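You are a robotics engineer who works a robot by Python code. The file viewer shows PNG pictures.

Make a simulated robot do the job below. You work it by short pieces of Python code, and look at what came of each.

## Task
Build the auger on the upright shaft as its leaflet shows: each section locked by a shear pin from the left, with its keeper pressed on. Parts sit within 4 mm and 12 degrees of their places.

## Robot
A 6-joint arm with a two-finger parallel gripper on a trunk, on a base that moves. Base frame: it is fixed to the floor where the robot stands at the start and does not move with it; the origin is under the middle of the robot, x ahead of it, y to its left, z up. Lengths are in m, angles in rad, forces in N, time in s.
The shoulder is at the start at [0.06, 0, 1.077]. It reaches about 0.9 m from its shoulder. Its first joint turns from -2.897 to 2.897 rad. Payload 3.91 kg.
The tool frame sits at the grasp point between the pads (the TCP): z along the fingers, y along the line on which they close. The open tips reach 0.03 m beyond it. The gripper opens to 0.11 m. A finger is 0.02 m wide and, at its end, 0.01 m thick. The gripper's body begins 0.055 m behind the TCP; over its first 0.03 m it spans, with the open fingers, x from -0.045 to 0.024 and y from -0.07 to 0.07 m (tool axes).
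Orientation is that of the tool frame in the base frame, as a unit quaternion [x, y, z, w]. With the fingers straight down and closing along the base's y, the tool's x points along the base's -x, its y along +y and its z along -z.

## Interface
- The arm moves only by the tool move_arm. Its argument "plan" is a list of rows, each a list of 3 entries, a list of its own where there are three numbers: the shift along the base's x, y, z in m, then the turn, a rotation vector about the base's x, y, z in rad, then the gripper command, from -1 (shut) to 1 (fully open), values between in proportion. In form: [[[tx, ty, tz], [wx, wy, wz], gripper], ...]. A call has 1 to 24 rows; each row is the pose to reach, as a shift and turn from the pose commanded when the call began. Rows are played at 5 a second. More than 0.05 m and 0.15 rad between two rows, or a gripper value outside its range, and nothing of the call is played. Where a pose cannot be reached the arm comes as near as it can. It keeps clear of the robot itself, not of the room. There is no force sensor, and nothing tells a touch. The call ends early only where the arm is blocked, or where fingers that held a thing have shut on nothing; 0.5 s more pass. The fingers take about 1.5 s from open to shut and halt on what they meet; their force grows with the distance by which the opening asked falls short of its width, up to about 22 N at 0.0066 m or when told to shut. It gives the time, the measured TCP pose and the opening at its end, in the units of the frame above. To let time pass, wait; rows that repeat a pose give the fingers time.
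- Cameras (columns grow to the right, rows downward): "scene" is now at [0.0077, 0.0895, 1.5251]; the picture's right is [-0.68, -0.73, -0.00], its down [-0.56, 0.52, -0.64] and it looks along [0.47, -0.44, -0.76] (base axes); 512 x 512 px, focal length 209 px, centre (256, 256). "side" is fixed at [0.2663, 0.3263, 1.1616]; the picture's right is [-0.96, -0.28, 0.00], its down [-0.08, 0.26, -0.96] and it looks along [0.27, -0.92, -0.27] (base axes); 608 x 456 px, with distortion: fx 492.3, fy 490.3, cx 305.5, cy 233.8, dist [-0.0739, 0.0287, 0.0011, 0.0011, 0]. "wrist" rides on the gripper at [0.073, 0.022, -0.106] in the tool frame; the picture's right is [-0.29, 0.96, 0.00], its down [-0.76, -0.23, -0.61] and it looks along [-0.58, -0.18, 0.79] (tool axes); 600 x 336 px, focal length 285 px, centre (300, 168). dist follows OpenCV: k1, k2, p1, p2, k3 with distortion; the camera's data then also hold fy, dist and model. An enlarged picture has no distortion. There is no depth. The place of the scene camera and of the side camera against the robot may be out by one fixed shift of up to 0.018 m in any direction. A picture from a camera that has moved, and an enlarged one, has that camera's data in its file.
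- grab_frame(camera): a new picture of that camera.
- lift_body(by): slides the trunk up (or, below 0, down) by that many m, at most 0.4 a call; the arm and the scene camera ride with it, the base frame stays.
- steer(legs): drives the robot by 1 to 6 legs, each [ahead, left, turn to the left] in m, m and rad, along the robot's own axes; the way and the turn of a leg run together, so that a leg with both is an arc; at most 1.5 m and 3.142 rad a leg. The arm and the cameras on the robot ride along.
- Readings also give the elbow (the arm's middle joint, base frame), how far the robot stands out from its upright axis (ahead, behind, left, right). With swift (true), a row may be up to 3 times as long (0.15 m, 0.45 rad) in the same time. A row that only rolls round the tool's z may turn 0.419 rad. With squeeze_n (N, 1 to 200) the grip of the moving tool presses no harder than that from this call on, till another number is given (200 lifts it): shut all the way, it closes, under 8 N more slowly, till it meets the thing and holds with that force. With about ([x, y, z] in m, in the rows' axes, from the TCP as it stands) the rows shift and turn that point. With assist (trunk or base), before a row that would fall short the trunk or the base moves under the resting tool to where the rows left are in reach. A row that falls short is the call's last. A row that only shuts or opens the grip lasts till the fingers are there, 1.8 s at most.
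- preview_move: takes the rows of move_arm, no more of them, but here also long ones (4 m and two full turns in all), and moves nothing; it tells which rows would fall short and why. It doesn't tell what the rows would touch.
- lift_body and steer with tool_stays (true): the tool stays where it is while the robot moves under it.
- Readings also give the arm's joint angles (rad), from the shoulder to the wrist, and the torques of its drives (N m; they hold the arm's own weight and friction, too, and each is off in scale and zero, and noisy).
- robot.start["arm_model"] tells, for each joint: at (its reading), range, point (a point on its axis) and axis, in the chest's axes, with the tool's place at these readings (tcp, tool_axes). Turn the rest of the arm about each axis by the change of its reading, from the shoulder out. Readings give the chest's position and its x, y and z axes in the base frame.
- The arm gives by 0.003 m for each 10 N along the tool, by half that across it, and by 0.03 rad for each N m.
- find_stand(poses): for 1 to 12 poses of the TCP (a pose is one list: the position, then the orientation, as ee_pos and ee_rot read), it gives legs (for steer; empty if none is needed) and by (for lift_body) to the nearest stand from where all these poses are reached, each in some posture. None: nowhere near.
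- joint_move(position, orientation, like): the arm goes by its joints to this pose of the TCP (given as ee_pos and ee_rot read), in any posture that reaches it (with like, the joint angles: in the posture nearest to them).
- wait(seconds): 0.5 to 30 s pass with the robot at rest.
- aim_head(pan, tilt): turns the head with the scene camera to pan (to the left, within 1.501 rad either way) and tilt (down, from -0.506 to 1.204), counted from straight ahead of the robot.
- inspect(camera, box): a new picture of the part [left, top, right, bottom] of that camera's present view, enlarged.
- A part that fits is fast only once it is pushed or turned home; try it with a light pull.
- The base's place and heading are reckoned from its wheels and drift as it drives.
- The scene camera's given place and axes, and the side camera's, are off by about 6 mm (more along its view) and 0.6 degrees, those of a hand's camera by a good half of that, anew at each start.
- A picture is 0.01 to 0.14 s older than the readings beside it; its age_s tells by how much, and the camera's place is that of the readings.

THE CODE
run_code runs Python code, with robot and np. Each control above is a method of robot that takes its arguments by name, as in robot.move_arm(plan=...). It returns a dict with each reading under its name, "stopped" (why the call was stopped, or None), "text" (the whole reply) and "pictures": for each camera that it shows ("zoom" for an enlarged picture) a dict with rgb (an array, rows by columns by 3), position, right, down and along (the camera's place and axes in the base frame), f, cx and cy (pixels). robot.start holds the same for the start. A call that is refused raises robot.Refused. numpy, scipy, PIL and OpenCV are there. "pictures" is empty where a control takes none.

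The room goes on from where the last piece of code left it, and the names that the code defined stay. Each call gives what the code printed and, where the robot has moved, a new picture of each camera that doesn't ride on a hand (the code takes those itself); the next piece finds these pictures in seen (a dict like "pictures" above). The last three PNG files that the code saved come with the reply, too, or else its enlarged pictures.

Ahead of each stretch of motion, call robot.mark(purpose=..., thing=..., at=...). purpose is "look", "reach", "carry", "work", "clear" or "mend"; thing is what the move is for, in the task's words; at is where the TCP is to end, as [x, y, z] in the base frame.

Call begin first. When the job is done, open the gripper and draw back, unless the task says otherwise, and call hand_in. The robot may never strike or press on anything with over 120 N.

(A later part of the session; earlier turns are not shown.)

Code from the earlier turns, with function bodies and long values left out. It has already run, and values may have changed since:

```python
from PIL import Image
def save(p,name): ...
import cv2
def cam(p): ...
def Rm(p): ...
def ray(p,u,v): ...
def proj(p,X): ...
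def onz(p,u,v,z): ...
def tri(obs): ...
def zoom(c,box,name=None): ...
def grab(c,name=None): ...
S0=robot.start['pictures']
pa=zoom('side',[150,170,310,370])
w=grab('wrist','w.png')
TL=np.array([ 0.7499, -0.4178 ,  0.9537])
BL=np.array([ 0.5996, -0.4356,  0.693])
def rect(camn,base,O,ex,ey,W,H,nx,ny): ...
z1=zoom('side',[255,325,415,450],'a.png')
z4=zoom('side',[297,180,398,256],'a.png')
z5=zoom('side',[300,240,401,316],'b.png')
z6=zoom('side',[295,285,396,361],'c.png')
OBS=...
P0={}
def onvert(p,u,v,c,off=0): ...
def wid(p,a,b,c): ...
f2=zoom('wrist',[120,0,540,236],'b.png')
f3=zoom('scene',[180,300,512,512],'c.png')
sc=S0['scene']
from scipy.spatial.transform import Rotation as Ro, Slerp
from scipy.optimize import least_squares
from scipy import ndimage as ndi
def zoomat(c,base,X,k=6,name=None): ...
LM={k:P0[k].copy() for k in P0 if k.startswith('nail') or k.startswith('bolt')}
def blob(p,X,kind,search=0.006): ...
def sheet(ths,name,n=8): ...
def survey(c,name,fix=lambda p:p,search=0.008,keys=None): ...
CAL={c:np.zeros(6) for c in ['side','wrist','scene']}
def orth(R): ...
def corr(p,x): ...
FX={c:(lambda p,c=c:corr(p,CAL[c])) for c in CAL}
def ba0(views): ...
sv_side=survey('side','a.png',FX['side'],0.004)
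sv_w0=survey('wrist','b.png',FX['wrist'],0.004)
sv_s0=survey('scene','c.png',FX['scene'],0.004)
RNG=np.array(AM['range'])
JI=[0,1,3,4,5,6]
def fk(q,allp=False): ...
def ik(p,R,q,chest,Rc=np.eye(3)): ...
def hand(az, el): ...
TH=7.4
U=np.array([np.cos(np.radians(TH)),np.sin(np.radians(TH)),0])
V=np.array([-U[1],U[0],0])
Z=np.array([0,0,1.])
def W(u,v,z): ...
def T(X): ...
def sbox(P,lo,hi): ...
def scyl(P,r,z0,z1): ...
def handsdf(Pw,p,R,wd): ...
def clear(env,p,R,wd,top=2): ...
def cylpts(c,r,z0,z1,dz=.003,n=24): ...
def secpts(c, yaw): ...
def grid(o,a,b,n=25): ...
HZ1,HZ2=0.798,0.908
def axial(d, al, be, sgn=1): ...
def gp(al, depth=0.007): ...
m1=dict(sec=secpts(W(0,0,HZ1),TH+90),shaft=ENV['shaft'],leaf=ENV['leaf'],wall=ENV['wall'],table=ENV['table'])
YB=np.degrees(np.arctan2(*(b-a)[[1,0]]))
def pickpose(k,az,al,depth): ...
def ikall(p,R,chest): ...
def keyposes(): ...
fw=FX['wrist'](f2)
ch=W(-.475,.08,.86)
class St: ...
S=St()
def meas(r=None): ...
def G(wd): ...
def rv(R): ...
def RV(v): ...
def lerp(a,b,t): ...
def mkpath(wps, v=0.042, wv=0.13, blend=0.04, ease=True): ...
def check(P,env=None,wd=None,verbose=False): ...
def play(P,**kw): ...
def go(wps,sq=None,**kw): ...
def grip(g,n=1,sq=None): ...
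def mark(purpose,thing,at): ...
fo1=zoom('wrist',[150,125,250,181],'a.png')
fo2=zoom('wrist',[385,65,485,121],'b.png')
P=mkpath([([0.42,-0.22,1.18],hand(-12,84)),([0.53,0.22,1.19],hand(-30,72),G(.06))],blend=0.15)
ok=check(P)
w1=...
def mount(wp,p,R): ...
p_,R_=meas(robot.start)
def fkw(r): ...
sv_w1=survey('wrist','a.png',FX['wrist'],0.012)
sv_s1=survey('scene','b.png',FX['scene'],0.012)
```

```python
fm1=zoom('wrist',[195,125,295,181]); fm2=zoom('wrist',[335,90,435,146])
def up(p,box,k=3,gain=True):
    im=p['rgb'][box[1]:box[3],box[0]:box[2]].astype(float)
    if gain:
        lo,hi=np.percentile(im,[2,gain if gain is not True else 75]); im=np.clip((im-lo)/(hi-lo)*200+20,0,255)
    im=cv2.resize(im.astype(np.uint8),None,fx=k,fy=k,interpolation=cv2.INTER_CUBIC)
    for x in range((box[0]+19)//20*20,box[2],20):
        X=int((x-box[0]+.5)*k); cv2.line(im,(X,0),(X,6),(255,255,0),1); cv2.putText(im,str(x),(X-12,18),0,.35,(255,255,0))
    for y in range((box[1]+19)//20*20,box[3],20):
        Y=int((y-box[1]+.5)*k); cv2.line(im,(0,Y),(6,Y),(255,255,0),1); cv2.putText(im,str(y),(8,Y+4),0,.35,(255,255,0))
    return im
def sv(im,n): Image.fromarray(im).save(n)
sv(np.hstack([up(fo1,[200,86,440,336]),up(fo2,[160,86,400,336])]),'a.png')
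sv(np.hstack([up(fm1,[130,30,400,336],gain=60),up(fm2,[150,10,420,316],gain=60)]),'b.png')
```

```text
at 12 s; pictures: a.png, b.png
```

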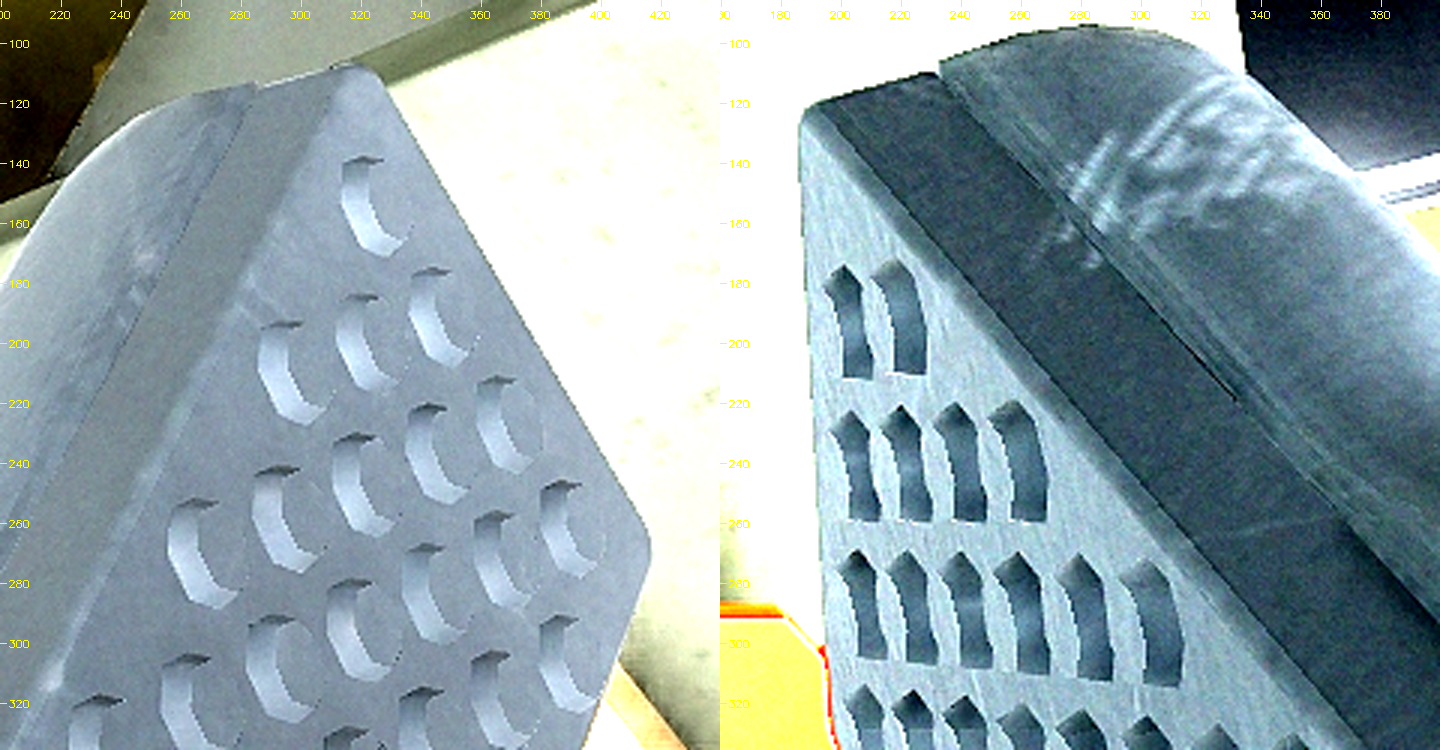

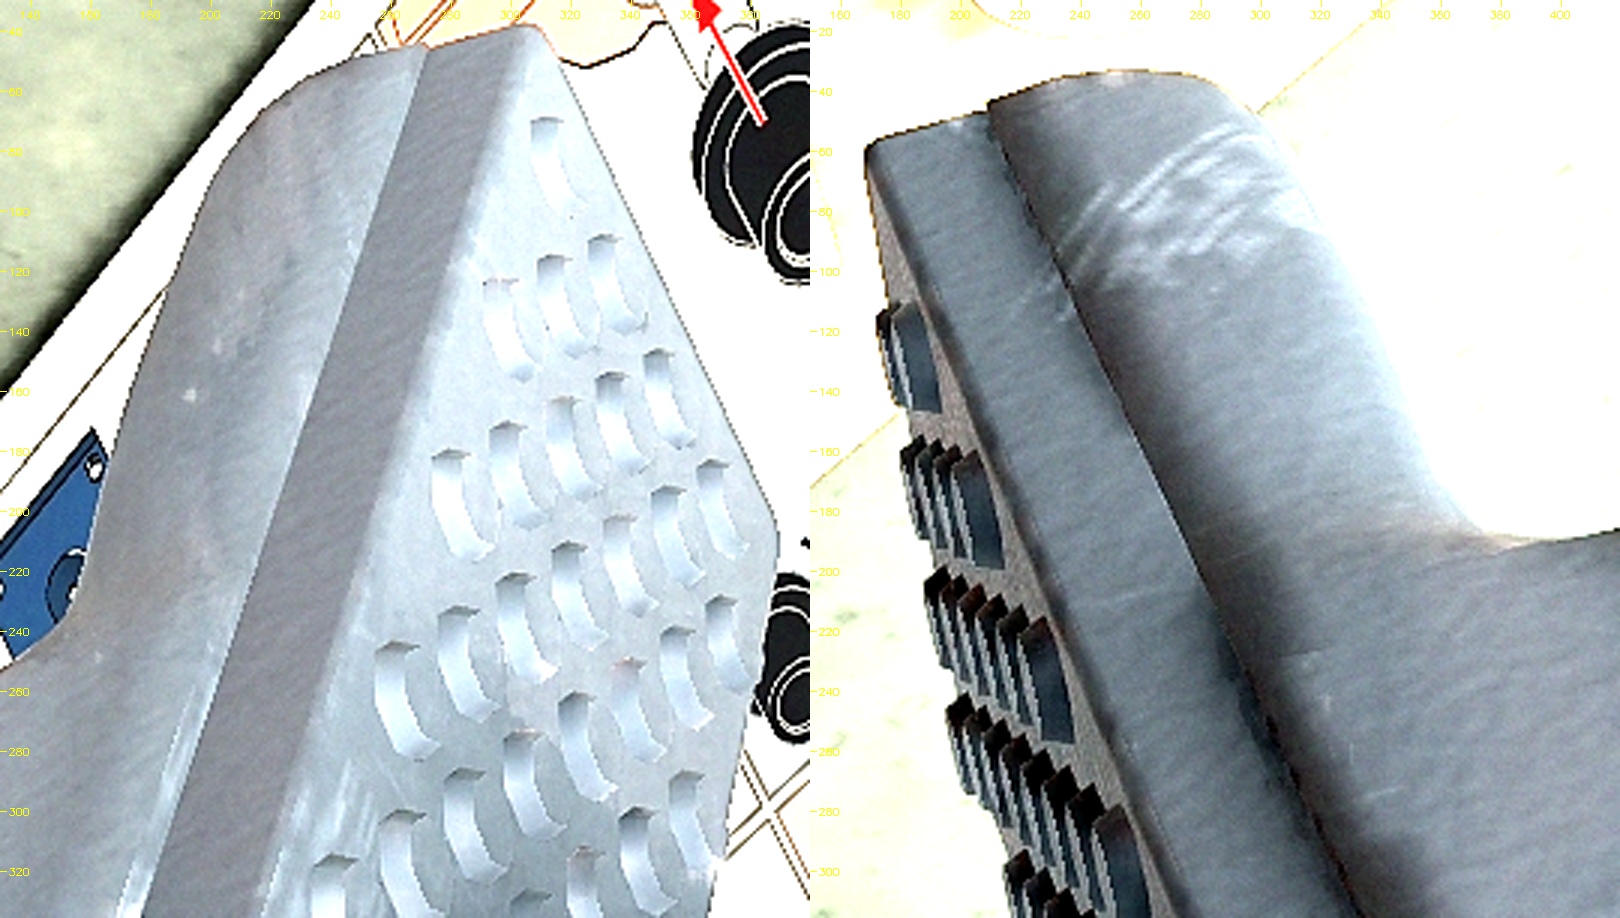

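```python
HE0_t=np.array([0.073,0.022,-0.106]); HE0_R=orth(np.array([[-0.2902,-0.7598,-0.5818],[0.9569,-0.2306,-0.1762],[0,-0.608,0.794]]))
def npt(p,uv): return np.array([(uv[0]-p['cx'])/p['f'],(uv[1]-p['cy'])/p['f']])
FF=[] # (kind, side, width, normalized point)
for p,sg,wd,A,B in [(fo1,-1,.1101,(286.5,115.5),(322.3,104.8)),(fo2,1,.1101,(232.5,109.5),(185.7,121)),(fm1,-1,.0597,(273,45.5),(308.3,36.4)),(fm2,1,.0597,(209,46.5),(167.6,56.8))]:
    FF+= [(0,sg,wd,npt(p,A)),(1,sg,wd,npt(p,B))]
VIEWS=[]
def addview(c,s,base,r=None,epoch=1):
    v=dict(c=c,epoch=epoch,obs={k:(npt(p,uv),p['f']) for k,(p,uv) in s.items()},x=np.zeros(6))
    Rc=orth(Rm(base));pc_=np.array(base['position'])
    if c=='wrist':
        R1=Rc@HE0_R.T; p1=pc_-R1@HE0_t; p2,R2=meas(r)
        v['R']=RV(.4*rv(R2@R1.T))@R1; v['p']=(p1+p2)/2
    else: v['p'],v['R']=pc_,Rc
    VIEWS.append(v);return v
GL=dict(he=np.zeros(6),sm=CAL['scene'].copy(),dr=np.zeros(3),ff=np.array([.0037,.0007]))
def he(x=None):
    x=GL['he'] if x is None else x
    return HE0_t+x[:3],RV(x[3:])@HE0_R
def vtool(v,x=None,dr=None):
    x=v['x'] if x is None else x; dr=GL['dr'] if dr is None else dr
    p,R=v['p']+x[:3],RV(x[3:])@v['R']
    if v['epoch']==0:
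        D=RV([0,0,dr[2]]); c0=np.array([0,-.5,0]); p=c0+D@(p-c0)+[dr[0],dr[1],0];R=D@R
    return p,R
def vcam(v,x=None,g=None):
    g=g or GL; p,R=vtool(v,x,g['dr'])
    if v['c']=='wrist': t,Rh=he(g['he']); return p+R@t,R@Rh
    if v['c']=='scene': return p+R@g['sm'][:3],R@RV(g['sm'][3:])
    return p,R
def at(p,pose):
    q=dict(p);q['position']=pose[0];q['right'],q['down'],q['along']=pose[1].T;return q
def F(v): return lambda p: at(p,vcam(v))
def ba(verbose=True):
    keys=sorted({k for v in VIEWS for k in v['obs']}); ix={k:i for i,k in enumerate(keys)}; nv=len(VIEWS)
    pre=[(np.array([ix[k] for k in v['obs']],int),np.array([o[0] for o in v['obs'].values()]).reshape(-1,2),np.array([o[1] for o in v['obs'].values()])) for v in VIEWS]
    L0=np.array([LM[k] for k in keys]); ni=[ix[k] for k in keys if k.startswith('nail')]; bi=[ix[k] for k in keys if k.startswith('bolt')]
    fk_=np.array([f[0] for f in FF]);fs=np.array([f[1] for f in FF]);fw_=np.array([f[2] for f in FF]);fn=np.array([f[3] for f in FF])
    def unpack(x): return dict(he=x[:6],sm=x[6:12],dr=x[12:15],ff=x[15:17]),x[17:17+6*nv].reshape(-1,6),x[17+6*nv:].reshape(-1,3)
    def res(x,det=False):
        g,xs,L=unpack(x);r=[];d=[]
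        for v,xv,(ii,n,f) in zip(VIEWS,xs,pre):
            p,R=vcam(v,xv,g); q=(L[ii]-p)@R; sg=np.hypot(0.5/f,0.0001/q[:,2])
            e=(q[:,:2]/q[:,2:]-n)/sg[:,None]; r.append(e.ravel()); d.append(e)
            r.append(xv/(np.r_[[.004]*3,[.006]*3] if v['c']=='side' else np.r_[[.0007]*3,[.0018]*3]))
        t,Rh=he(g['he']); q=(np.c_[np.full(len(FF),.01),fs*(fw_/2+g['ff'][fk_]),np.full(len(FF),.03)]-[.0003,0,.0005]-t)@Rh
        e=(q[:,:2]/q[:,2:]-fn)*1710/1.2; r.append(e.ravel()); d.append(e)
        r+=[g['he']/np.r_[[.003]*3,[.005]*3],g['sm']/np.r_[[.005]*3,[.006]*3],g['dr']/[.01,.01,.01],(g['ff']-[.0037,.0007])/[.002,.0003],((L-L0)/0.05).ravel(),(L[ni,2]-L[ni,2].mean())/.0002,(L[bi,2]-L[bi,2].mean())/.0002]
        return d if det else np.concatenate(r)
    x=np.r_[GL['he'],GL['sm'],GL['dr'],GL['ff'],np.concatenate([v['x'] for v in VIEWS]),L0.ravel()]
    s=least_squares(res,x,loss='soft_l1',f_scale=2.0,x_scale=0.001,max_nfev=30); g,xs,L=unpack(s.x); GL.update(g)
    for v,xv in zip(VIEWS,xs): v['x']=xv
    for k,X in zip(keys,L): LM[k]=X
    d=res(s.x,True)
    print('cost',round(s.cost,1),{k:(x*1000).round(2) for k,x in GL.items()},'fing',np.abs(d[-1]).max().round(1))
    for i,(v,e) in enumerate(zip(VIEWS,d)):
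        bad=[(k,x.round(1)) for k,x in zip(v['obs'],e) if np.abs(x).max()>2.5]
        if verbose or bad or i==nv-1: print(i,v['c'],len(e),(v['x']*1000).round(1),bad)
def setobs(v,s): v['obs'].update({k:(npt(p,uv),p['f']) for k,(p,uv) in s.items()})
vS=addview('side',sv_side,S0['side'],epoch=0); addview('wrist',sv_w0,w,robot.start,0); addview('scene',sv_s0,S0['scene'],epoch=0)
v1=addview('wrist',sv_w1,w1,S.r); vH=addview('scene',sv_s1,seen['scene'])
ba()
LM['boltBR']=LM['boltFR']+LM['boltBL']-LM['boltFL'];LM['nailA_FR']=LM['nailA_FL']+LM['nailA_BR']-LM['nailA_BL']
for s in ['FR','BR']: LM['nailB_'+s]=LM['nailB_BL']+LM['nailA_'+s]-LM['nailA_BL']
setobs(v1,survey('wrist','a.png',F(v1),0.003)); setobs(vH,survey('scene','b.png',F(vH),0.003)); setobs(vS,survey('side','c.png',F(vS),0.002))
ba()
for k in LM: print(k,LM[k],T(LM[k]))
```

```text
cost 15.6 {'he': array([ 1.13, -3.54,  4.76,  3.28, -0.12, -2.35]), 'sm': array([ 8.24, -7.67, -6.83, -1.34, -1.95, -1.77]), 'dr': array([ 1.5 , -4.87, -0.05]), 'ff': array([4.31, 0.84])} fing 0.9
0 side 9 [ -2.3 -13.7   8.4   2.7  -2.1   2.6] []
1 wrist 7 [-0.   0.2  0.1  0.6  0.3 -0.1] []
2 scene 5 [ 0.1 -0.   0.1  0.1 -0.1  0.1] []
3 wrist 7 [ 0.2  0.1 -0.5 -0.2 -0.4 -0.4] []
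4 scene 4 [-0.2 -0.1  0.1  0.   0.1  0.2] []
cost 15.5 {'he': array([ 1.03, -3.52,  4.72,  3.38,  0.58, -2.35]), 'sm': array([ 7.79, -7.78, -7.33, -1.47, -1.32, -2.39]), 'dr': array([ 1.33, -4.47, -0.52]), 'ff': array([4.31, 0.84])} fing 0.9
0 side 10 [ -2.5 -13.7   7.9   2.4  -2.1   2.9] []
1 wrist 7 [-0.1  0.2  0.1  0.4 -0.1 -0.1] []
2 scene 5 [ 0.1 -0.1  0.   0.2 -0.1  0.1] []
3 wrist 7 [ 0.2  0.1 -0.5  0.1 -0.  -0.2] []
4 scene 4 [-0.2 -0.1  0.2 -0.1  0.2  0.1] []
boltFL [ 0.3889 -0.501   0.7081] [-0.05    0.0402  0.7081]
boltFR [ 0.4006 -0.5906  0.7082] [-0.0499 -0.0501  0.7082]
boltBR [ 0.4902 -0.5791  0.7086] [ 0.0404 -0.0503  0.7086]
boltBL [ 0.4784 -0.4897  0.7082] [0.0402 0.0399 0.7082]
nailA_FL [ 0.3447 -0.2617  0.7081] [-0.063   0.2833  0.7081]
nailA_BL [ 0.4602 -0.2464  0.7081] [0.0535 0.2835 0.7081]
nailA_BR [ 0.475  -0.3619  0.7081] [0.0533 0.1671 0.7081]
nailT_FL [ 0.5717 -0.1818  0.7081] [0.1724 0.3332 0.7081]
nailT_FR [ 0.6028 -0.4211  0.7081] [0.1724 0.0919 0.7081]
nailT_BL [ 0.7218 -0.1623  0.7082] [0.3237 0.3332 0.7082]
nailT_BR [ 0.7527 -0.4017  0.7081] [0.3236 0.0919 0.7081]
nailA_FR [ 0.3597 -0.3773  0.7084] [-0.0631  0.1667  0.7084]
nailB_BL [ 0.5173 -0.6885  0.7081] [ 0.0532 -0.1623  0.7081]
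nailB_FL [ 0.4019 -0.7034  0.7082] [-0.0632 -0.1622  0.7082]
nailB_FR [ 0.4169 -0.8197  0.7081] [-0.0633 -0.2794  0.7081]
nailB_BR [ 0.5322 -0.8039  0.7085] [ 0.0531 -0.2786  0.7085]
at 12 s; pictures: a.png, b.png, c.png
```

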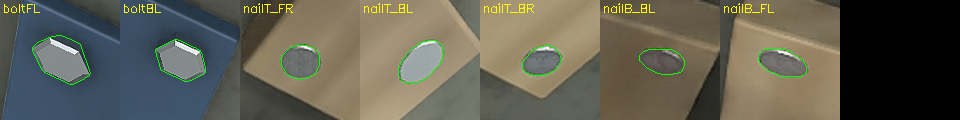

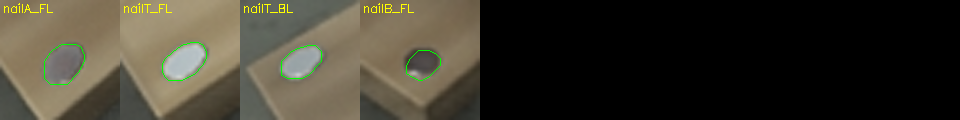

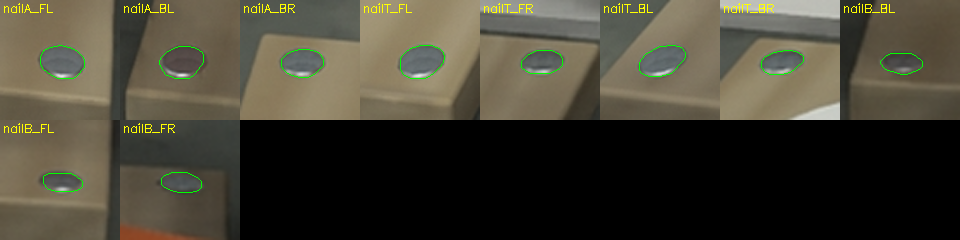

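```python
def unit(a): a=np.array(a,float); return a/np.linalg.norm(a)
def circ(p,c,ax,r,part='all',n=40,span=80):
    ax=unit(ax); d=p['position']-c; e1=unit(d-ax*(d@ax)); e2=np.cross(ax,e1)
    a=np.radians(dict(all=np.linspace(0,360,n,endpoint=False),near=np.linspace(-span,span,n//2),far=np.linspace(180-span,180+span,n//2))[part] if isinstance(part,str) else np.linspace(part[0],part[1],n//2))
    return c+r*(np.outer(np.cos(a),e1)+np.outer(np.sin(a),e2)), -np.outer(np.sin(a),e1)+np.outer(np.cos(a),e2)
def sil(p,c0,c1,r,n=10,sides=(1,-1)):
    ax=unit(c1-c0); d=p['position']-c0; d=d-ax*(d@ax); D=np.linalg.norm(d); e1=d/D;e2=np.cross(ax,e1); k=r/D
    P=np.concatenate([c0+np.outer(np.linspace(0,1,n),c1-c0)+r*(k*e1+s*np.sqrt(1-k*k)*e2) for s in sides]); return P,np.tile(ax,(len(P),1))
def line(a,b,n=12): return a+np.outer(np.linspace(0,1,n),b-a),np.tile(unit(b-a),(n,1))
def cat(L): return np.concatenate([l[0] for l in L]),np.concatenate([l[1] for l in L])
def findedges(p,P,Tn,rng,thr=2.0):
    if '_g' not in p: p['_g']=ndi.gaussian_filter(p['rgb'].astype(np.float32),(.7,.7,0))
    uv=proj(p,P); t=proj(p,P+1e-5*Tn)-uv; t/=np.linalg.norm(t,axis=1)[:,None]+1e-12; nr=np.c_[-t[:,1],t[:,0]]
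    s=np.arange(-rng-1,rng+1.01,.25); prof=0
    for o in (-1,0,1):
        q=(uv[:,None]+s[None,:,None]*nr[:,None]+o*t[:,None]).astype(np.float32); prof=prof+cv2.remap(p['_g'],q[...,0],q[...,1],cv2.INTER_CUBIC,borderMode=cv2.BORDER_REPLICATE)/3
    g=np.linalg.norm(prof[:,4:]-prof[:,:-4],axis=2); s=s[2:-2]; i=(g*np.exp(-.35*(s/rng)**2)).argmax(1); gm=g[np.arange(len(g)),i]
    h,w_=p['rgb'].shape[:2]; ok=(gm>thr)&(abs(s[i])<rng)&(uv[:,0]>2)&(uv[:,0]<w_-3)&(uv[:,1]>2)&(uv[:,1]<h-3)
    return uv+s[i][:,None]*nr,nr,ok
def fit(model,x0,pics,sig,rngs=(8,4,2,2),name=None,k=1.5,crop=True):
    x0=np.array(x0,float);x=x0.copy();sig=np.array(sig,float)*np.ones(len(x))
    for rng in rngs:
        E=[findedges(p,*cat(model(x,p,i)),rng) for i,p in enumerate(pics)]
        def res(x):
            r=[(((proj(p,cat(model(x,p,i))[0])-e[0])*e[1]).sum(1)*e[2])/.4 for i,(p,e) in enumerate(zip(pics,E))]
            r=np.concatenate(r); c=max(1.0,rng/2.); return np.r_[np.sign(r)*c*np.sqrt(np.log1p((r/c)**2)),(x-x0)/sig]
        s=least_squares(res,x,x_scale=1e-3,diff_step=None);x=s.x
    sd_=np.sqrt(np.diag(np.linalg.pinv(s.jac.T@s.jac))); fit.sd=sd_; fit.rms=np.sqrt(np.mean(s.fun**2))
    fit.ims=[overlay(p,cat(model(x,p,i))[0],crop=crop) for i,p in enumerate(pics)]
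    if name: sheet(fit.ims,name,min(3,len(pics)))
    return x
def overlay(p,P,size=420,crop=True,pad=15):
    uv=proj(p,P); h,w_=p['rgb'].shape[:2]; u2=np.clip(uv,0,[w_,h]); lo,hi=(u2.min(0),u2.max(0)) if crop else (np.zeros(2),np.array([w_,h])); c=(lo+hi)/2; k=size/((hi-lo).max()+2*pad)
    M=np.array([[k,0,size/2-k*c[0]],[0,k,size/2-k*c[1]]]); im=cv2.warpAffine(p['rgb'],M,(size,size),flags=cv2.INTER_CUBIC)
    for q in uv@M[:,:2].T+M[:,2]:
        if np.abs(q).max()<5000: cv2.circle(im,(int(q[0]*8),int(q[1]*8)),7,(0,255,0),-1,cv2.LINE_AA,3)
    return im
def zs(X,k=6,name=None): return F(vS)(zoomat('side',F(vS)(S0['side']),X,k,name))
def zh(X,k=6,name=None): return F(vH)(zoomat('scene',F(vH)(S0['scene']),X,k,name))
def zw(v,X,k=6,name=None): return F(v)(zoomat('wrist',F(v)(w),X,k,name))
SH=np.mean([LM['bolt'+k] for k in ['FL','FR','BL','BR']],0);SH[2]=0
ZB=0.7077
Hs=dict(ring=.01,bush=.024,keep=.015,pin1=.0485,pin2=.0485)
for k in ['ring1','ring2','ring3','bush','keep1','keep2','pin1','pin2']:
    o=OBS[k][0]; P0[k]=onz(F(vS)(o[0]),o[1],o[2],ZB+Hs[k[:4]])
def m_ring(x,p,i):
    c=x[:3]; return [circ(p,c,Z,x[3],'far'),circ(p,c,Z,x[3],'near'),circ(p,c-Z*x[4],Z,x[3],'near'),sil(p,c-Z*.002,c-Z*.008,x[3],5)]
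ims=[];PP={}
for k in ['ring1','ring2','ring3']:
    PP[k]=[zs(P0[k]),zw(v1,P0[k])]
    x=fit(m_ring,np.r_[P0[k],.0165,.01],PP[k],.005); print(k,x,T(x[:3]),fit.rms); ims+=fit.ims; P0[k]=x[:3]
sheet(ims,'a.png',3)
def m_shaft(x,p,i):
    c=lambda z: np.array([x[0]+x[2]*(z-.88),x[1]+x[3]*(z-.88),z]); return [sil(p,c(.75),c(.995),x[4],50)]
shp=[zs(W(0,0,z)) for z in (.8,.95)]+[zw(v1,W(0,0,z),4) for z in (.78,.88,.94,.99)]
x=fit(m_shaft,[SH[0],SH[1],0,0,.0095],shp,[.005,.005,.01,.01,.001],name='b.png',crop=False);print(x,fit.sd,fit.rms,SH)
```

```text
ring1 [ 0.6276 -0.2404  0.718   0.016   0.01  ] [0.2251 0.273  0.718 ] 0.3731196589031317
ring2 [ 0.7095 -0.3116  0.7181  0.016   0.01  ] [0.2972 0.1918 0.7181] 0.39116734826113353
ring3 [ 0.7175 -0.3669  0.718   0.016   0.01  ] [0.298 0.136 0.718] 0.36646123841334854
[ 0.4394 -0.54    0.0011 -0.0073  0.0095] [0.     0.0001 0.0002 0.0017 0.    ] 0.30898820065368754 [ 0.4395 -0.5401  0.    ]
at 12 s; pictures: a.png, b.png
```

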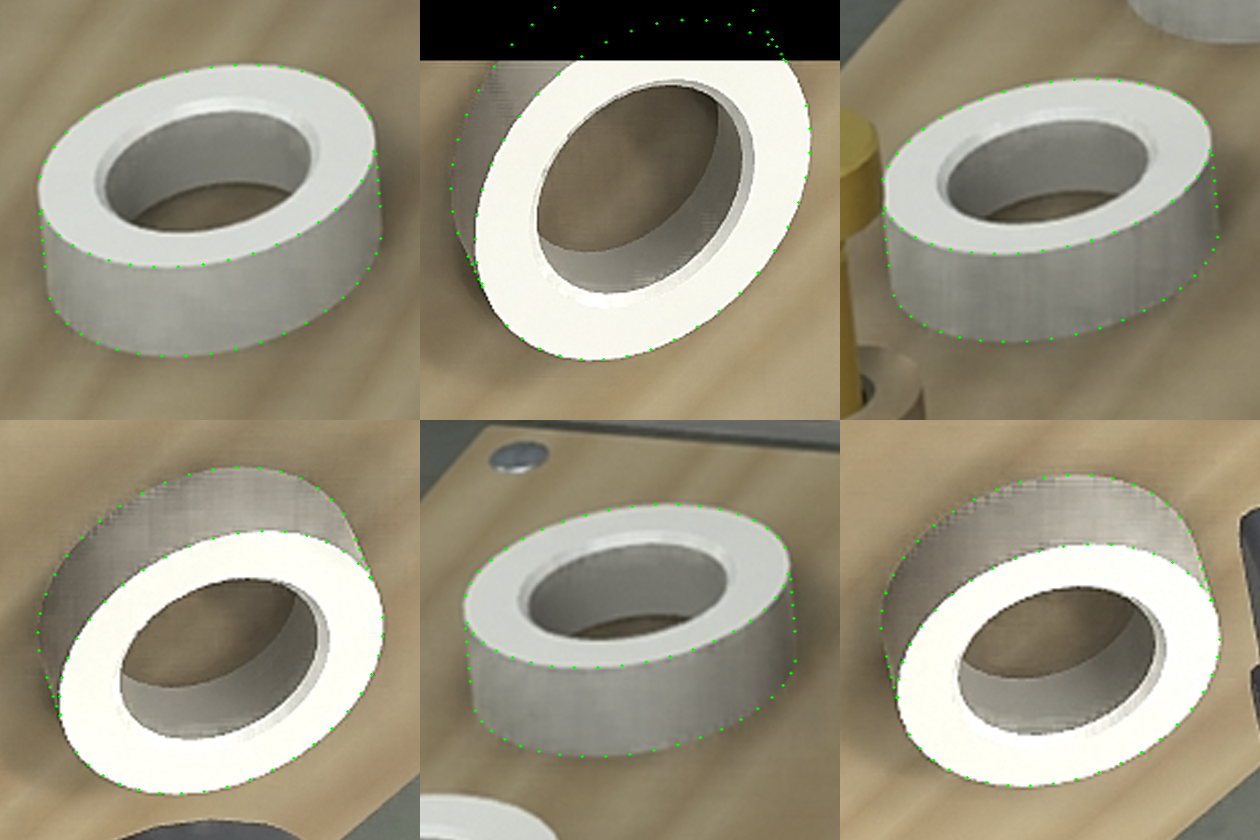

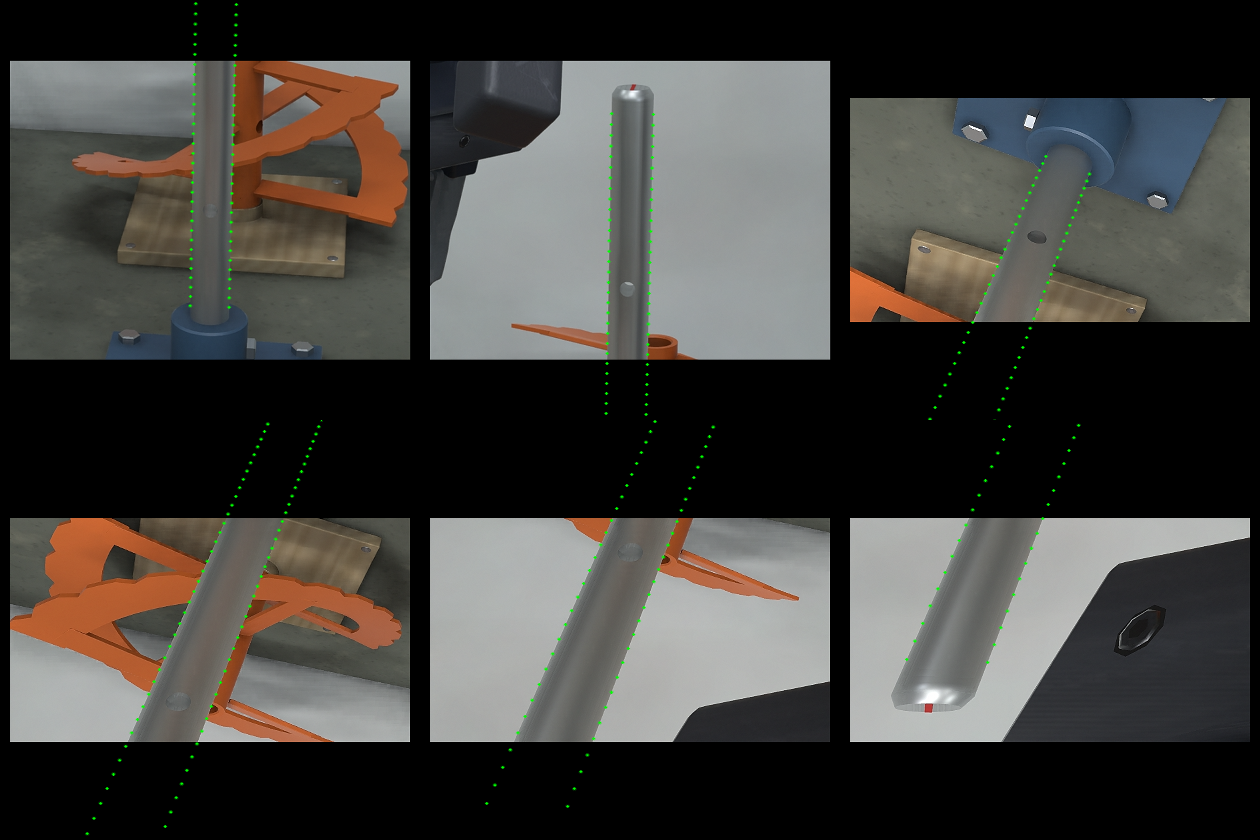

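```python
ims=[]
def m_keep(x,p,i):
    c=x[:3]; return [circ(p,c,Z,x[3]-.0008,'far',span=50),circ(p,c-Z*x[4],Z,x[3],'near'),sil(p,c-Z*.002,c-Z*.012,x[3],8)]
for k in ['keep1','keep2']:
    PP[k]=[zs(P0[k]),zw(v1,P0[k])]
    x=fit(m_keep,np.r_[P0[k],.0065,.015],PP[k],.005); print(k,x,T(x[:3]),fit.rms); ims+=fit.ims; P0[k]=x[:3]
def m_pin(x,p,i):
    c=x[:3];a=unit([x[3],x[4],1]); return [circ(p,c,a,x[5]-.0006,'far',span=50),circ(p,c-a*x[6],a,x[5],'near'),sil(p,c-a*.0015,c-a*.006,x[5],5),sil(p,c-a*.017,c-a*.025,x[7],8)]
PIN0={}
for k in ['pin1','pin2']:
    PP[k]=[zs(P0[k]),zw(v1,P0[k])]
    x=fit(m_pin,np.r_[P0[k],0,0,.0065,.008,.003],PP[k],[.005]*3+[.05,.05,.002,.002,.001]); print(k,x,T(x[:3]),fit.rms); ims+=fit.ims; P0[k]=x[:3];PIN0[k]=x
def m_bush(x,p,i):
    c=x[:3]; return [circ(p,c,Z,x[3],'far',span=60),circ(p,c-Z*x[4],Z,x[5],'near'),circ(p,c-Z*x[6],Z,x[5],(92,120),n=12),circ(p,c-Z*x[6],Z,x[5],(-120,-92),n=12)]
k='bush';PP[k]=[zs(P0[k]),zw(v1,P0[k]-[0,0,.01])]
x=fit(m_bush,np.r_[P0[k],.0135,.024,.02,.018],PP[k],.005); print(k,x,T(x[:3]),fit.rms); ims+=fit.ims; P0[k]=x[:3]
sheet(ims,'a.png',4)
fs=F(vS)
print('top',onvert(fs(z4),302.5,52,SH),'holes',onvert(fs(z4),294.5,359,SH,.009),onvert(fs(z5),268,335,SH,.009),'collar',onvert(fs(z6),297,229,SH))
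HA=onz(fs(z1),292.5,84,ZB+.108);HB=onz(fs(z5),320,79,ZB+.108);print(T(HA),T(HB),T(np.mean([LM['nailA_'+s] for s in ['FL','BR']],0)),T(np.mean([LM['nailB_'+s] for s in ['FR','BL']],0)))
ZB=0.708;ZT=0.696
BLn=onz(fs(pa),350,416,.7);BRn=onz(fs(pa),446,239,.7)
ENV=dict(shaft=cylpts(SH,.0095,.7,1.008),leaf=grid(BLn,BRn-BLn,TL-BL,40),wall=grid(W(-.6,-.36,.6),1.2*U,.8*Z,40),table=grid(W(-.135,-.37,ZT),.6*U,.74*V,50))
secA=secpts(HA-[0,0,.05],TH); secB=secpts(HB-[0,0,.05],YB); ENV.update(A=secA,B=secB)
ENV.update(ring1=cylpts(P0['ring1'],.016,ZB,ZB+.01),ring2=cylpts(P0['ring2'],.016,ZB,ZB+.01),ring3=cylpts(P0['ring3'],.016,ZB,ZB+.01),
  bush=np.r_[cylpts(P0['bush'],.02,ZB,ZB+.006),cylpts(P0['bush'],.0135,ZB,ZB+.024)],keep1=cylpts(P0['keep1'],.0065,ZB,ZB+.015),keep2=cylpts(P0['keep2'],.0065,ZB,ZB+.015),
  pin1=cylpts(P0['pin1'],.0065,ZB,ZB+.049),pin2=cylpts(P0['pin2'],.0065,ZB,ZB+.049),h1=cylpts(P0['pin1'],.0085,ZB,ZB+.022),h2=cylpts(P0['pin2'],.0085,ZB,ZB+.022))
pg,Rg=pickpose('ring1',-35,45,.0088)
P=mkpath([(pg+[-.03,.015,.12],hand(-35,50),G(.05)),(pg+[0,0,.022],Rg,G(.046))],blend=.06)
if check(P,ENV):
    mark('reach','spacer',pg); play(P)
    def look(name='c.png',search=.004,sh='b.png',run=True):
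        b=grab('wrist',name); v=addview('wrist',{},b,S.r); setobs(v,survey('wrist',sh,F(v),search))
        if run: ba(False)
        p,R=vtool(v); print('seen',list(v['obs']),'true-cmd',((p-S.p)*1000).round(2),(rv(R@S.R.T)*1000).round(1)); v['cmd']=(S.p,S.R); return v
    v2=look()
```

```text
keep1 [ 0.6512 -0.3762  0.7237  0.0074  0.0158] [0.2311 0.1353 0.7237] 0.42162665594516885
keep2 [ 0.7005 -0.2221  0.7238  0.0075  0.0158] [0.2997 0.2818 0.7238] 0.6775954983676594
pin1 [ 0.6954 -0.2547  0.7572  0.0031 -0.0009  0.007   0.0071  0.0031] [0.2905 0.2501 0.7572] 0.5216094481016005
pin2 [ 0.6878 -0.1951  0.7571  0.0098  0.001   0.007   0.0071  0.0031] [0.2907 0.3102 0.7571] 0.6603540625175048
bush [ 0.6478 -0.325   0.7319  0.0151  0.0239  0.022   0.0179] [0.2343 0.1865 0.7319] 0.2859771320790595
top [ 0.4393 -0.5402  1.0074] holes [ 0.4379 -0.5312  0.9143] [ 0.4385 -0.5311  0.804 ] collar [ 0.4393 -0.5402  0.7431]
[-0.      0.2304  0.8157] [-0.0013 -0.2167  0.8157] [0.     0.2303 0.7081] [-0.0002 -0.2158  0.7081]
rows 8 ikerr 0.0 max dq [0.03 0.09 0.04 0.1  0.08 0.1 ] margin [2.21 1.01 0.92 1.97 0.57 1.32] end [-0.63  1.05  0.96 -0.89  1.04  1.68] [(15.1, 'ring1', 'tip', 7), (32.1, 'ring1', 'tip', 6), (56.7, 'A', 'body', 5)]
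t 14.3 T [0.2154 0.2826 0.7599] err mm [0.71 0.15 0.39] mrad [ 3.3  0.8 -1.6] w 0.0464 tq [0.5, -17.1, 0.56, -3.38, -0.81, 0.15, 0.21]
cost 15.8 {'he': array([ 1.05, -3.53,  4.7 ,  3.34,  0.57, -2.32]), 'sm': array([ 7.41, -8.16, -6.96, -1.72, -0.94, -2.38]), 'dr': array([ 1.72, -4.55, -0.61]), 'ff': array([4.32, 0.85])} fing 0.8
5 wrist 2 [ 0.   0.2 -0.2  0.3  0.   0.2] []
seen ['nailT_BL', 'nailB_BL'] true-cmd [1.44 0.43 0.25] [ 2.9  1.6 -1.7]
at 14 s; pictures: scene, side, a.png, c.png, b.png
```

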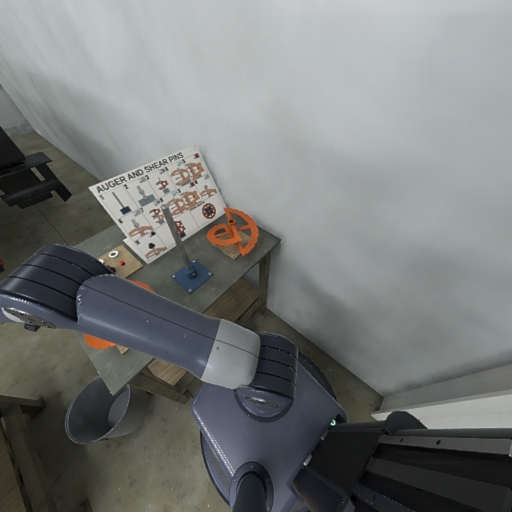

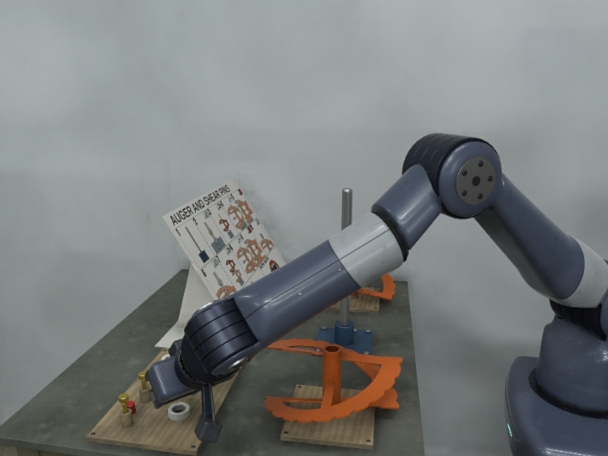

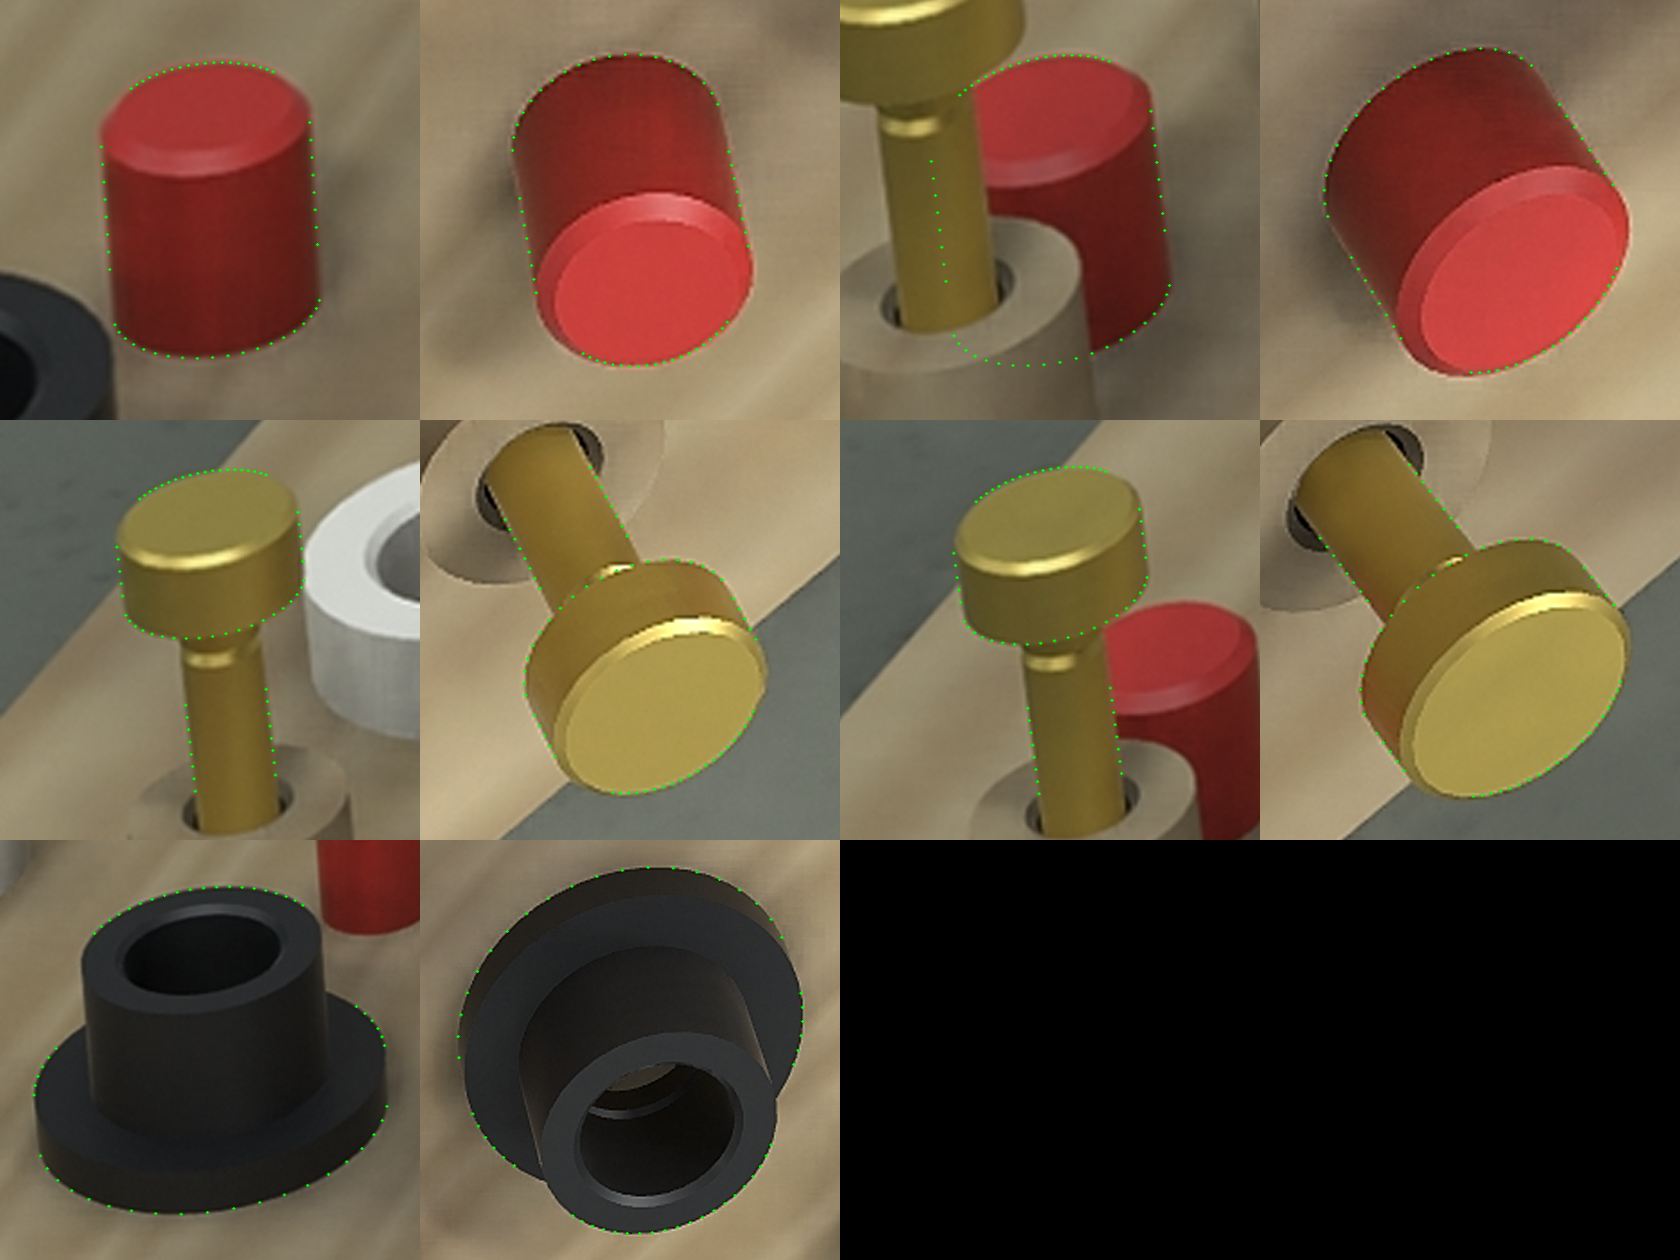

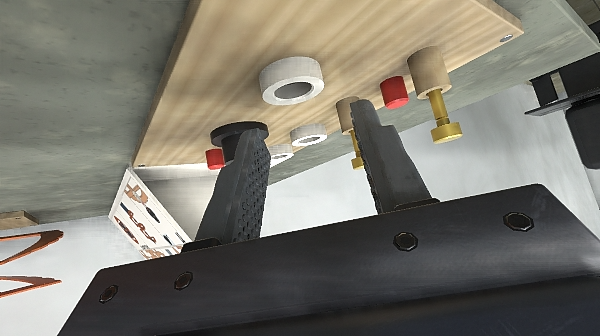

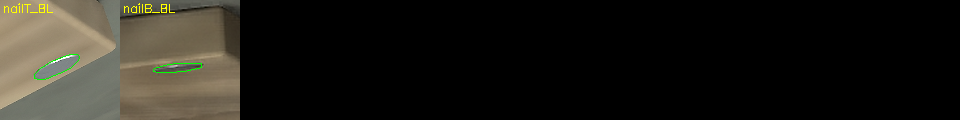

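```python
MOD=dict(ring=lambda x,p,i:m_ring(np.r_[x,.016,.01],p,i),keep=lambda x,p,i:m_keep(np.r_[x,.0075,.0158],p,i),
  pin1=lambda x,p,i:m_pin(np.r_[x,0,0,.007,.0071,.0031],p,i),pin2=lambda x,p,i:m_pin(np.r_[x,0,0,.007,.0071,.0031],p,i),bush=lambda x,p,i:m_bush(np.r_[x,.015,.024,.022,.018],p,i))
def partobs(v,k,p,rngs=(8,4,2,2)):
    x=fit(MOD[k[:4]],LM.get(k,P0[k]),[p],.002,rngs=rngs); v['obs'][k]=(npt(p,proj(p,x)[0]),p['f']); LM.setdefault(k,P0[k].copy()); return x
for k in PP:
    if k!='keep2': partobs(vS,k,F(vS)(PP[k][0]))
    partobs(v1,k,F(v1)(PP[k][1]))
ims=[]
for k in ['ring1','ring2','keep2','pin2','keep1']:
    x=partobs(v2,k,zw(v2,P0[k]-[0,0,.006],4)); print(k,(x-P0[k])*1000,fit.rms); ims+=fit.ims
sheet(ims,'a.png',3)
setobs(vH,survey('scene','b.png',F(vH),0.003))
ba()
for k in PP: print(k,LM[k],(LM[k]-P0[k])*1000)
p,R=vtool(v2);print((p-S.p)*1000,rv(R@S.R.T)*1000)
```

```text
ring1 [-0.702  -0.3069  0.8354] 0.4215401407508492
ring2 [-0.7036 -0.2253  0.8321] 0.4356289288948056
keep2 [-1.1908 -0.201   1.1065] 0.42594525089092056
pin2 [-0.756  -0.4492  0.826 ] 0.4161335124215136
keep1 [-1.1191  0.8872  1.2196] 0.39817678008196666
cost 17.4 {'he': array([ 1.05, -3.53,  4.71,  3.35,  0.51, -2.36]), 'sm': array([ 6.51, -8.27, -7.49, -1.45, -0.12, -2.92]), 'dr': array([ 1.57, -4.83, -0.33]), 'ff': array([4.32, 0.85])} fing 0.9
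0 side 17 [ -2.6 -14.5   8.3   2.6  -2.    2.8] []
1 wrist 7 [-0.   0.3  0.1  0.6 -0.2 -0.1] []
2 scene 5 [ 0.1 -0.1 -0.   0.3  0.2 -0. ] []
3 wrist 15 [ 0.  -0.2 -0.3 -0.2 -0.  -0.2] []
4 scene 8 [-0.2  0.   0.2 -0.3 -0.   0.3] []
5 wrist 7 [ 0.1  0.2 -0.2  0.3  0.2  0. ] []
ring1 [ 0.627  -0.2407  0.7188] [-0.5308 -0.333   0.8104]
ring2 [ 0.7089 -0.3118  0.7189] [-0.6394 -0.205   0.8297]
ring3 [ 0.7169 -0.367   0.7189] [-0.6712 -0.0899  0.8696]
keep1 [ 0.6506 -0.3762  0.7247] [-0.6389  0.026   0.9648]
keep2 [ 0.6997 -0.2224  0.7248] [-0.7827 -0.3376  0.9808]
pin1 [ 0.6947 -0.255   0.758 ] [-0.6682 -0.2752  0.8031]
pin2 [ 0.6871 -0.1955  0.7579] [-0.7473 -0.4011  0.8136]
bush [ 0.6473 -0.3252  0.7328] [-0.5727 -0.1577  0.9736]
[1.5398 0.4561 0.2387] [ 2.8605  1.8555 -1.9331]
at 14 s; pictures: a.png, b.png
```

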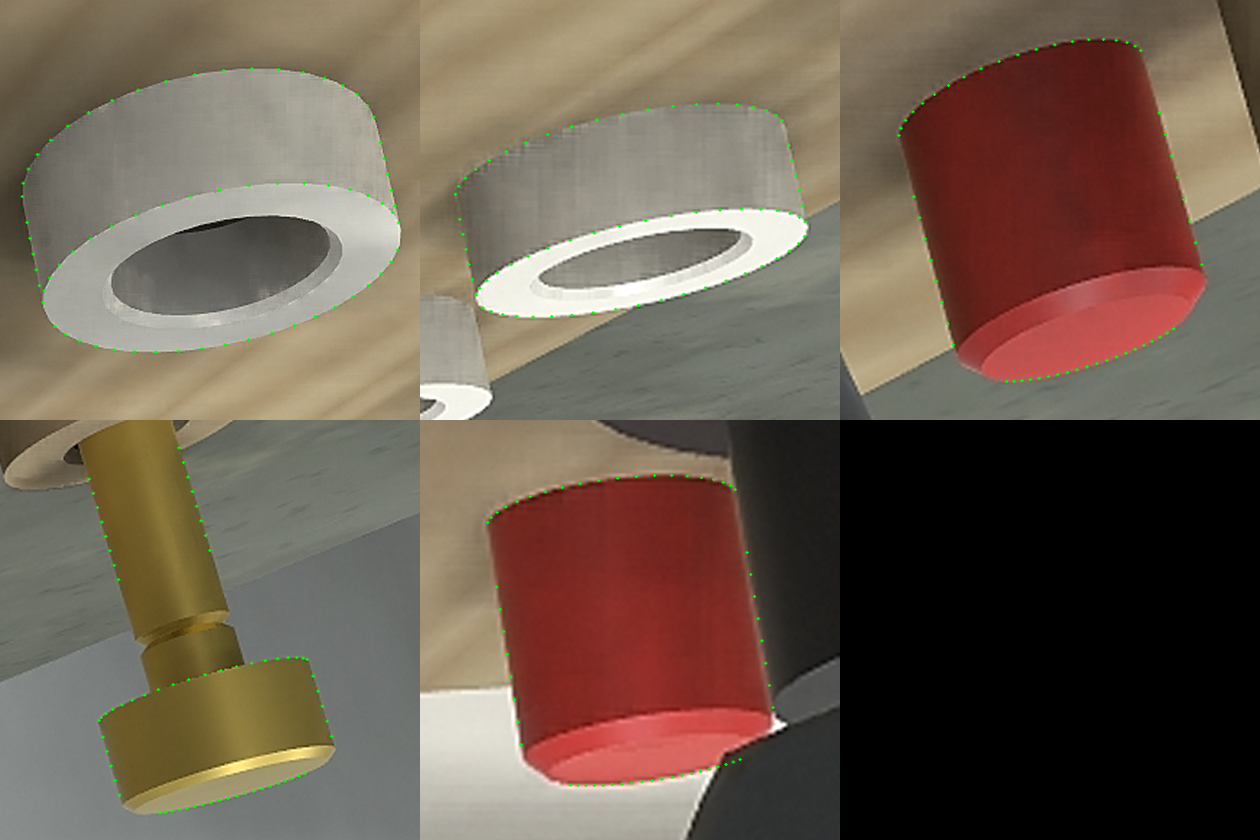

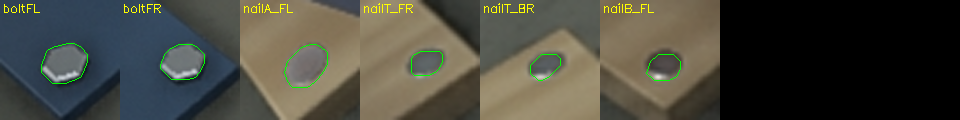

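```python
def sync():
    global SH,ZB,HA,HB,TH,U,V,HZ1,HZ2,ZTOP
    SH=np.mean([LM['bolt'+k] for k in ['FL','FR','BL','BR']],0);SH[2]=0
    for k in PP: P0[k]=LM[k]
    ZB=np.mean([LM[k][2] for k in ['ring1','ring2','ring3']])-.01
    d=LM['nailA_FL']+LM['nailA_BL']-LM['nailB_FL']-LM['nailB_BL']; d[2]=0; V=unit(d);U=np.cross(V,Z);TH=np.degrees(np.arctan2(U[1],U[0]))
    HA=(LM['nailA_FL']+LM['nailA_BR'])/2;HB=(LM['nailB_FL']+LM['nailB_BL'])/2-.058*V;HA[2]=HB[2]=ZB+.108
    HZ1=ZB+.095;HZ2=ZB+.205;ZTOP=ZB+.3
def rebase(v): S.p,S.R=vtool(v)
sync();rebase(v2);print(SH,ZB,TH)
pg,Rg=pickpose('ring1',-35,45,.009)
mark('reach','spacer',pg)
P=mkpath([(pg,Rg)],v=.012); play(P+[(pg,Rg,-1)])
b=grab('wrist','a.png')
def wcam(pose=None):
    p,R=pose or (S.p,S.R); t,Rh=he(); return p+R@t,R@Rh
def zt(X,k=6,name=None):
    # wrist zoom with the camera placed in the tool frame
    return at(zoomat('wrist',at(w,he()),X,k,name),he())
g=gp(45,.009); pz=zt(g,3.5,'b.png')
def m_ringT(x,p,i):
    a=RV([x[3],x[4],0])@unit([-1,0,-1]); c=x[:3]
    return [circ(p,c,a,.016,'near',span=65),circ(p,c-a*.01,a,.016,'near',span=70),circ(p,c,a,.016,'far',span=60),circ(p,c,a,.011,'near',span=70)]
x=fit(m_ringT,np.r_[g,0,0],[pz],[.002,.002,.002,.03,.03],name='c.png');print(x,g,fit.sd,fit.rms)
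```

```text
[ 0.4394 -0.54    0.    ] 0.7088792478154659 7.369985944504588
t 16.0 T [0.214  0.2839 0.738 ] err mm [-0.26  1.58 -0.12] mrad [-5.1 -1.3 -4.6] w 0.0304 tq [0.65, -16.24, 0.64, -3.53, -0.73, 0.04, 0.13]
[ 0.0033  0.      0.0233 -0.0061  0.0082] [0.0036 0.     0.0236] [0.0001 0.     0.0002 0.0019 0.001 ] 0.713497299862405
at 16 s; pictures: scene, side, a.png, b.png, c.png
```

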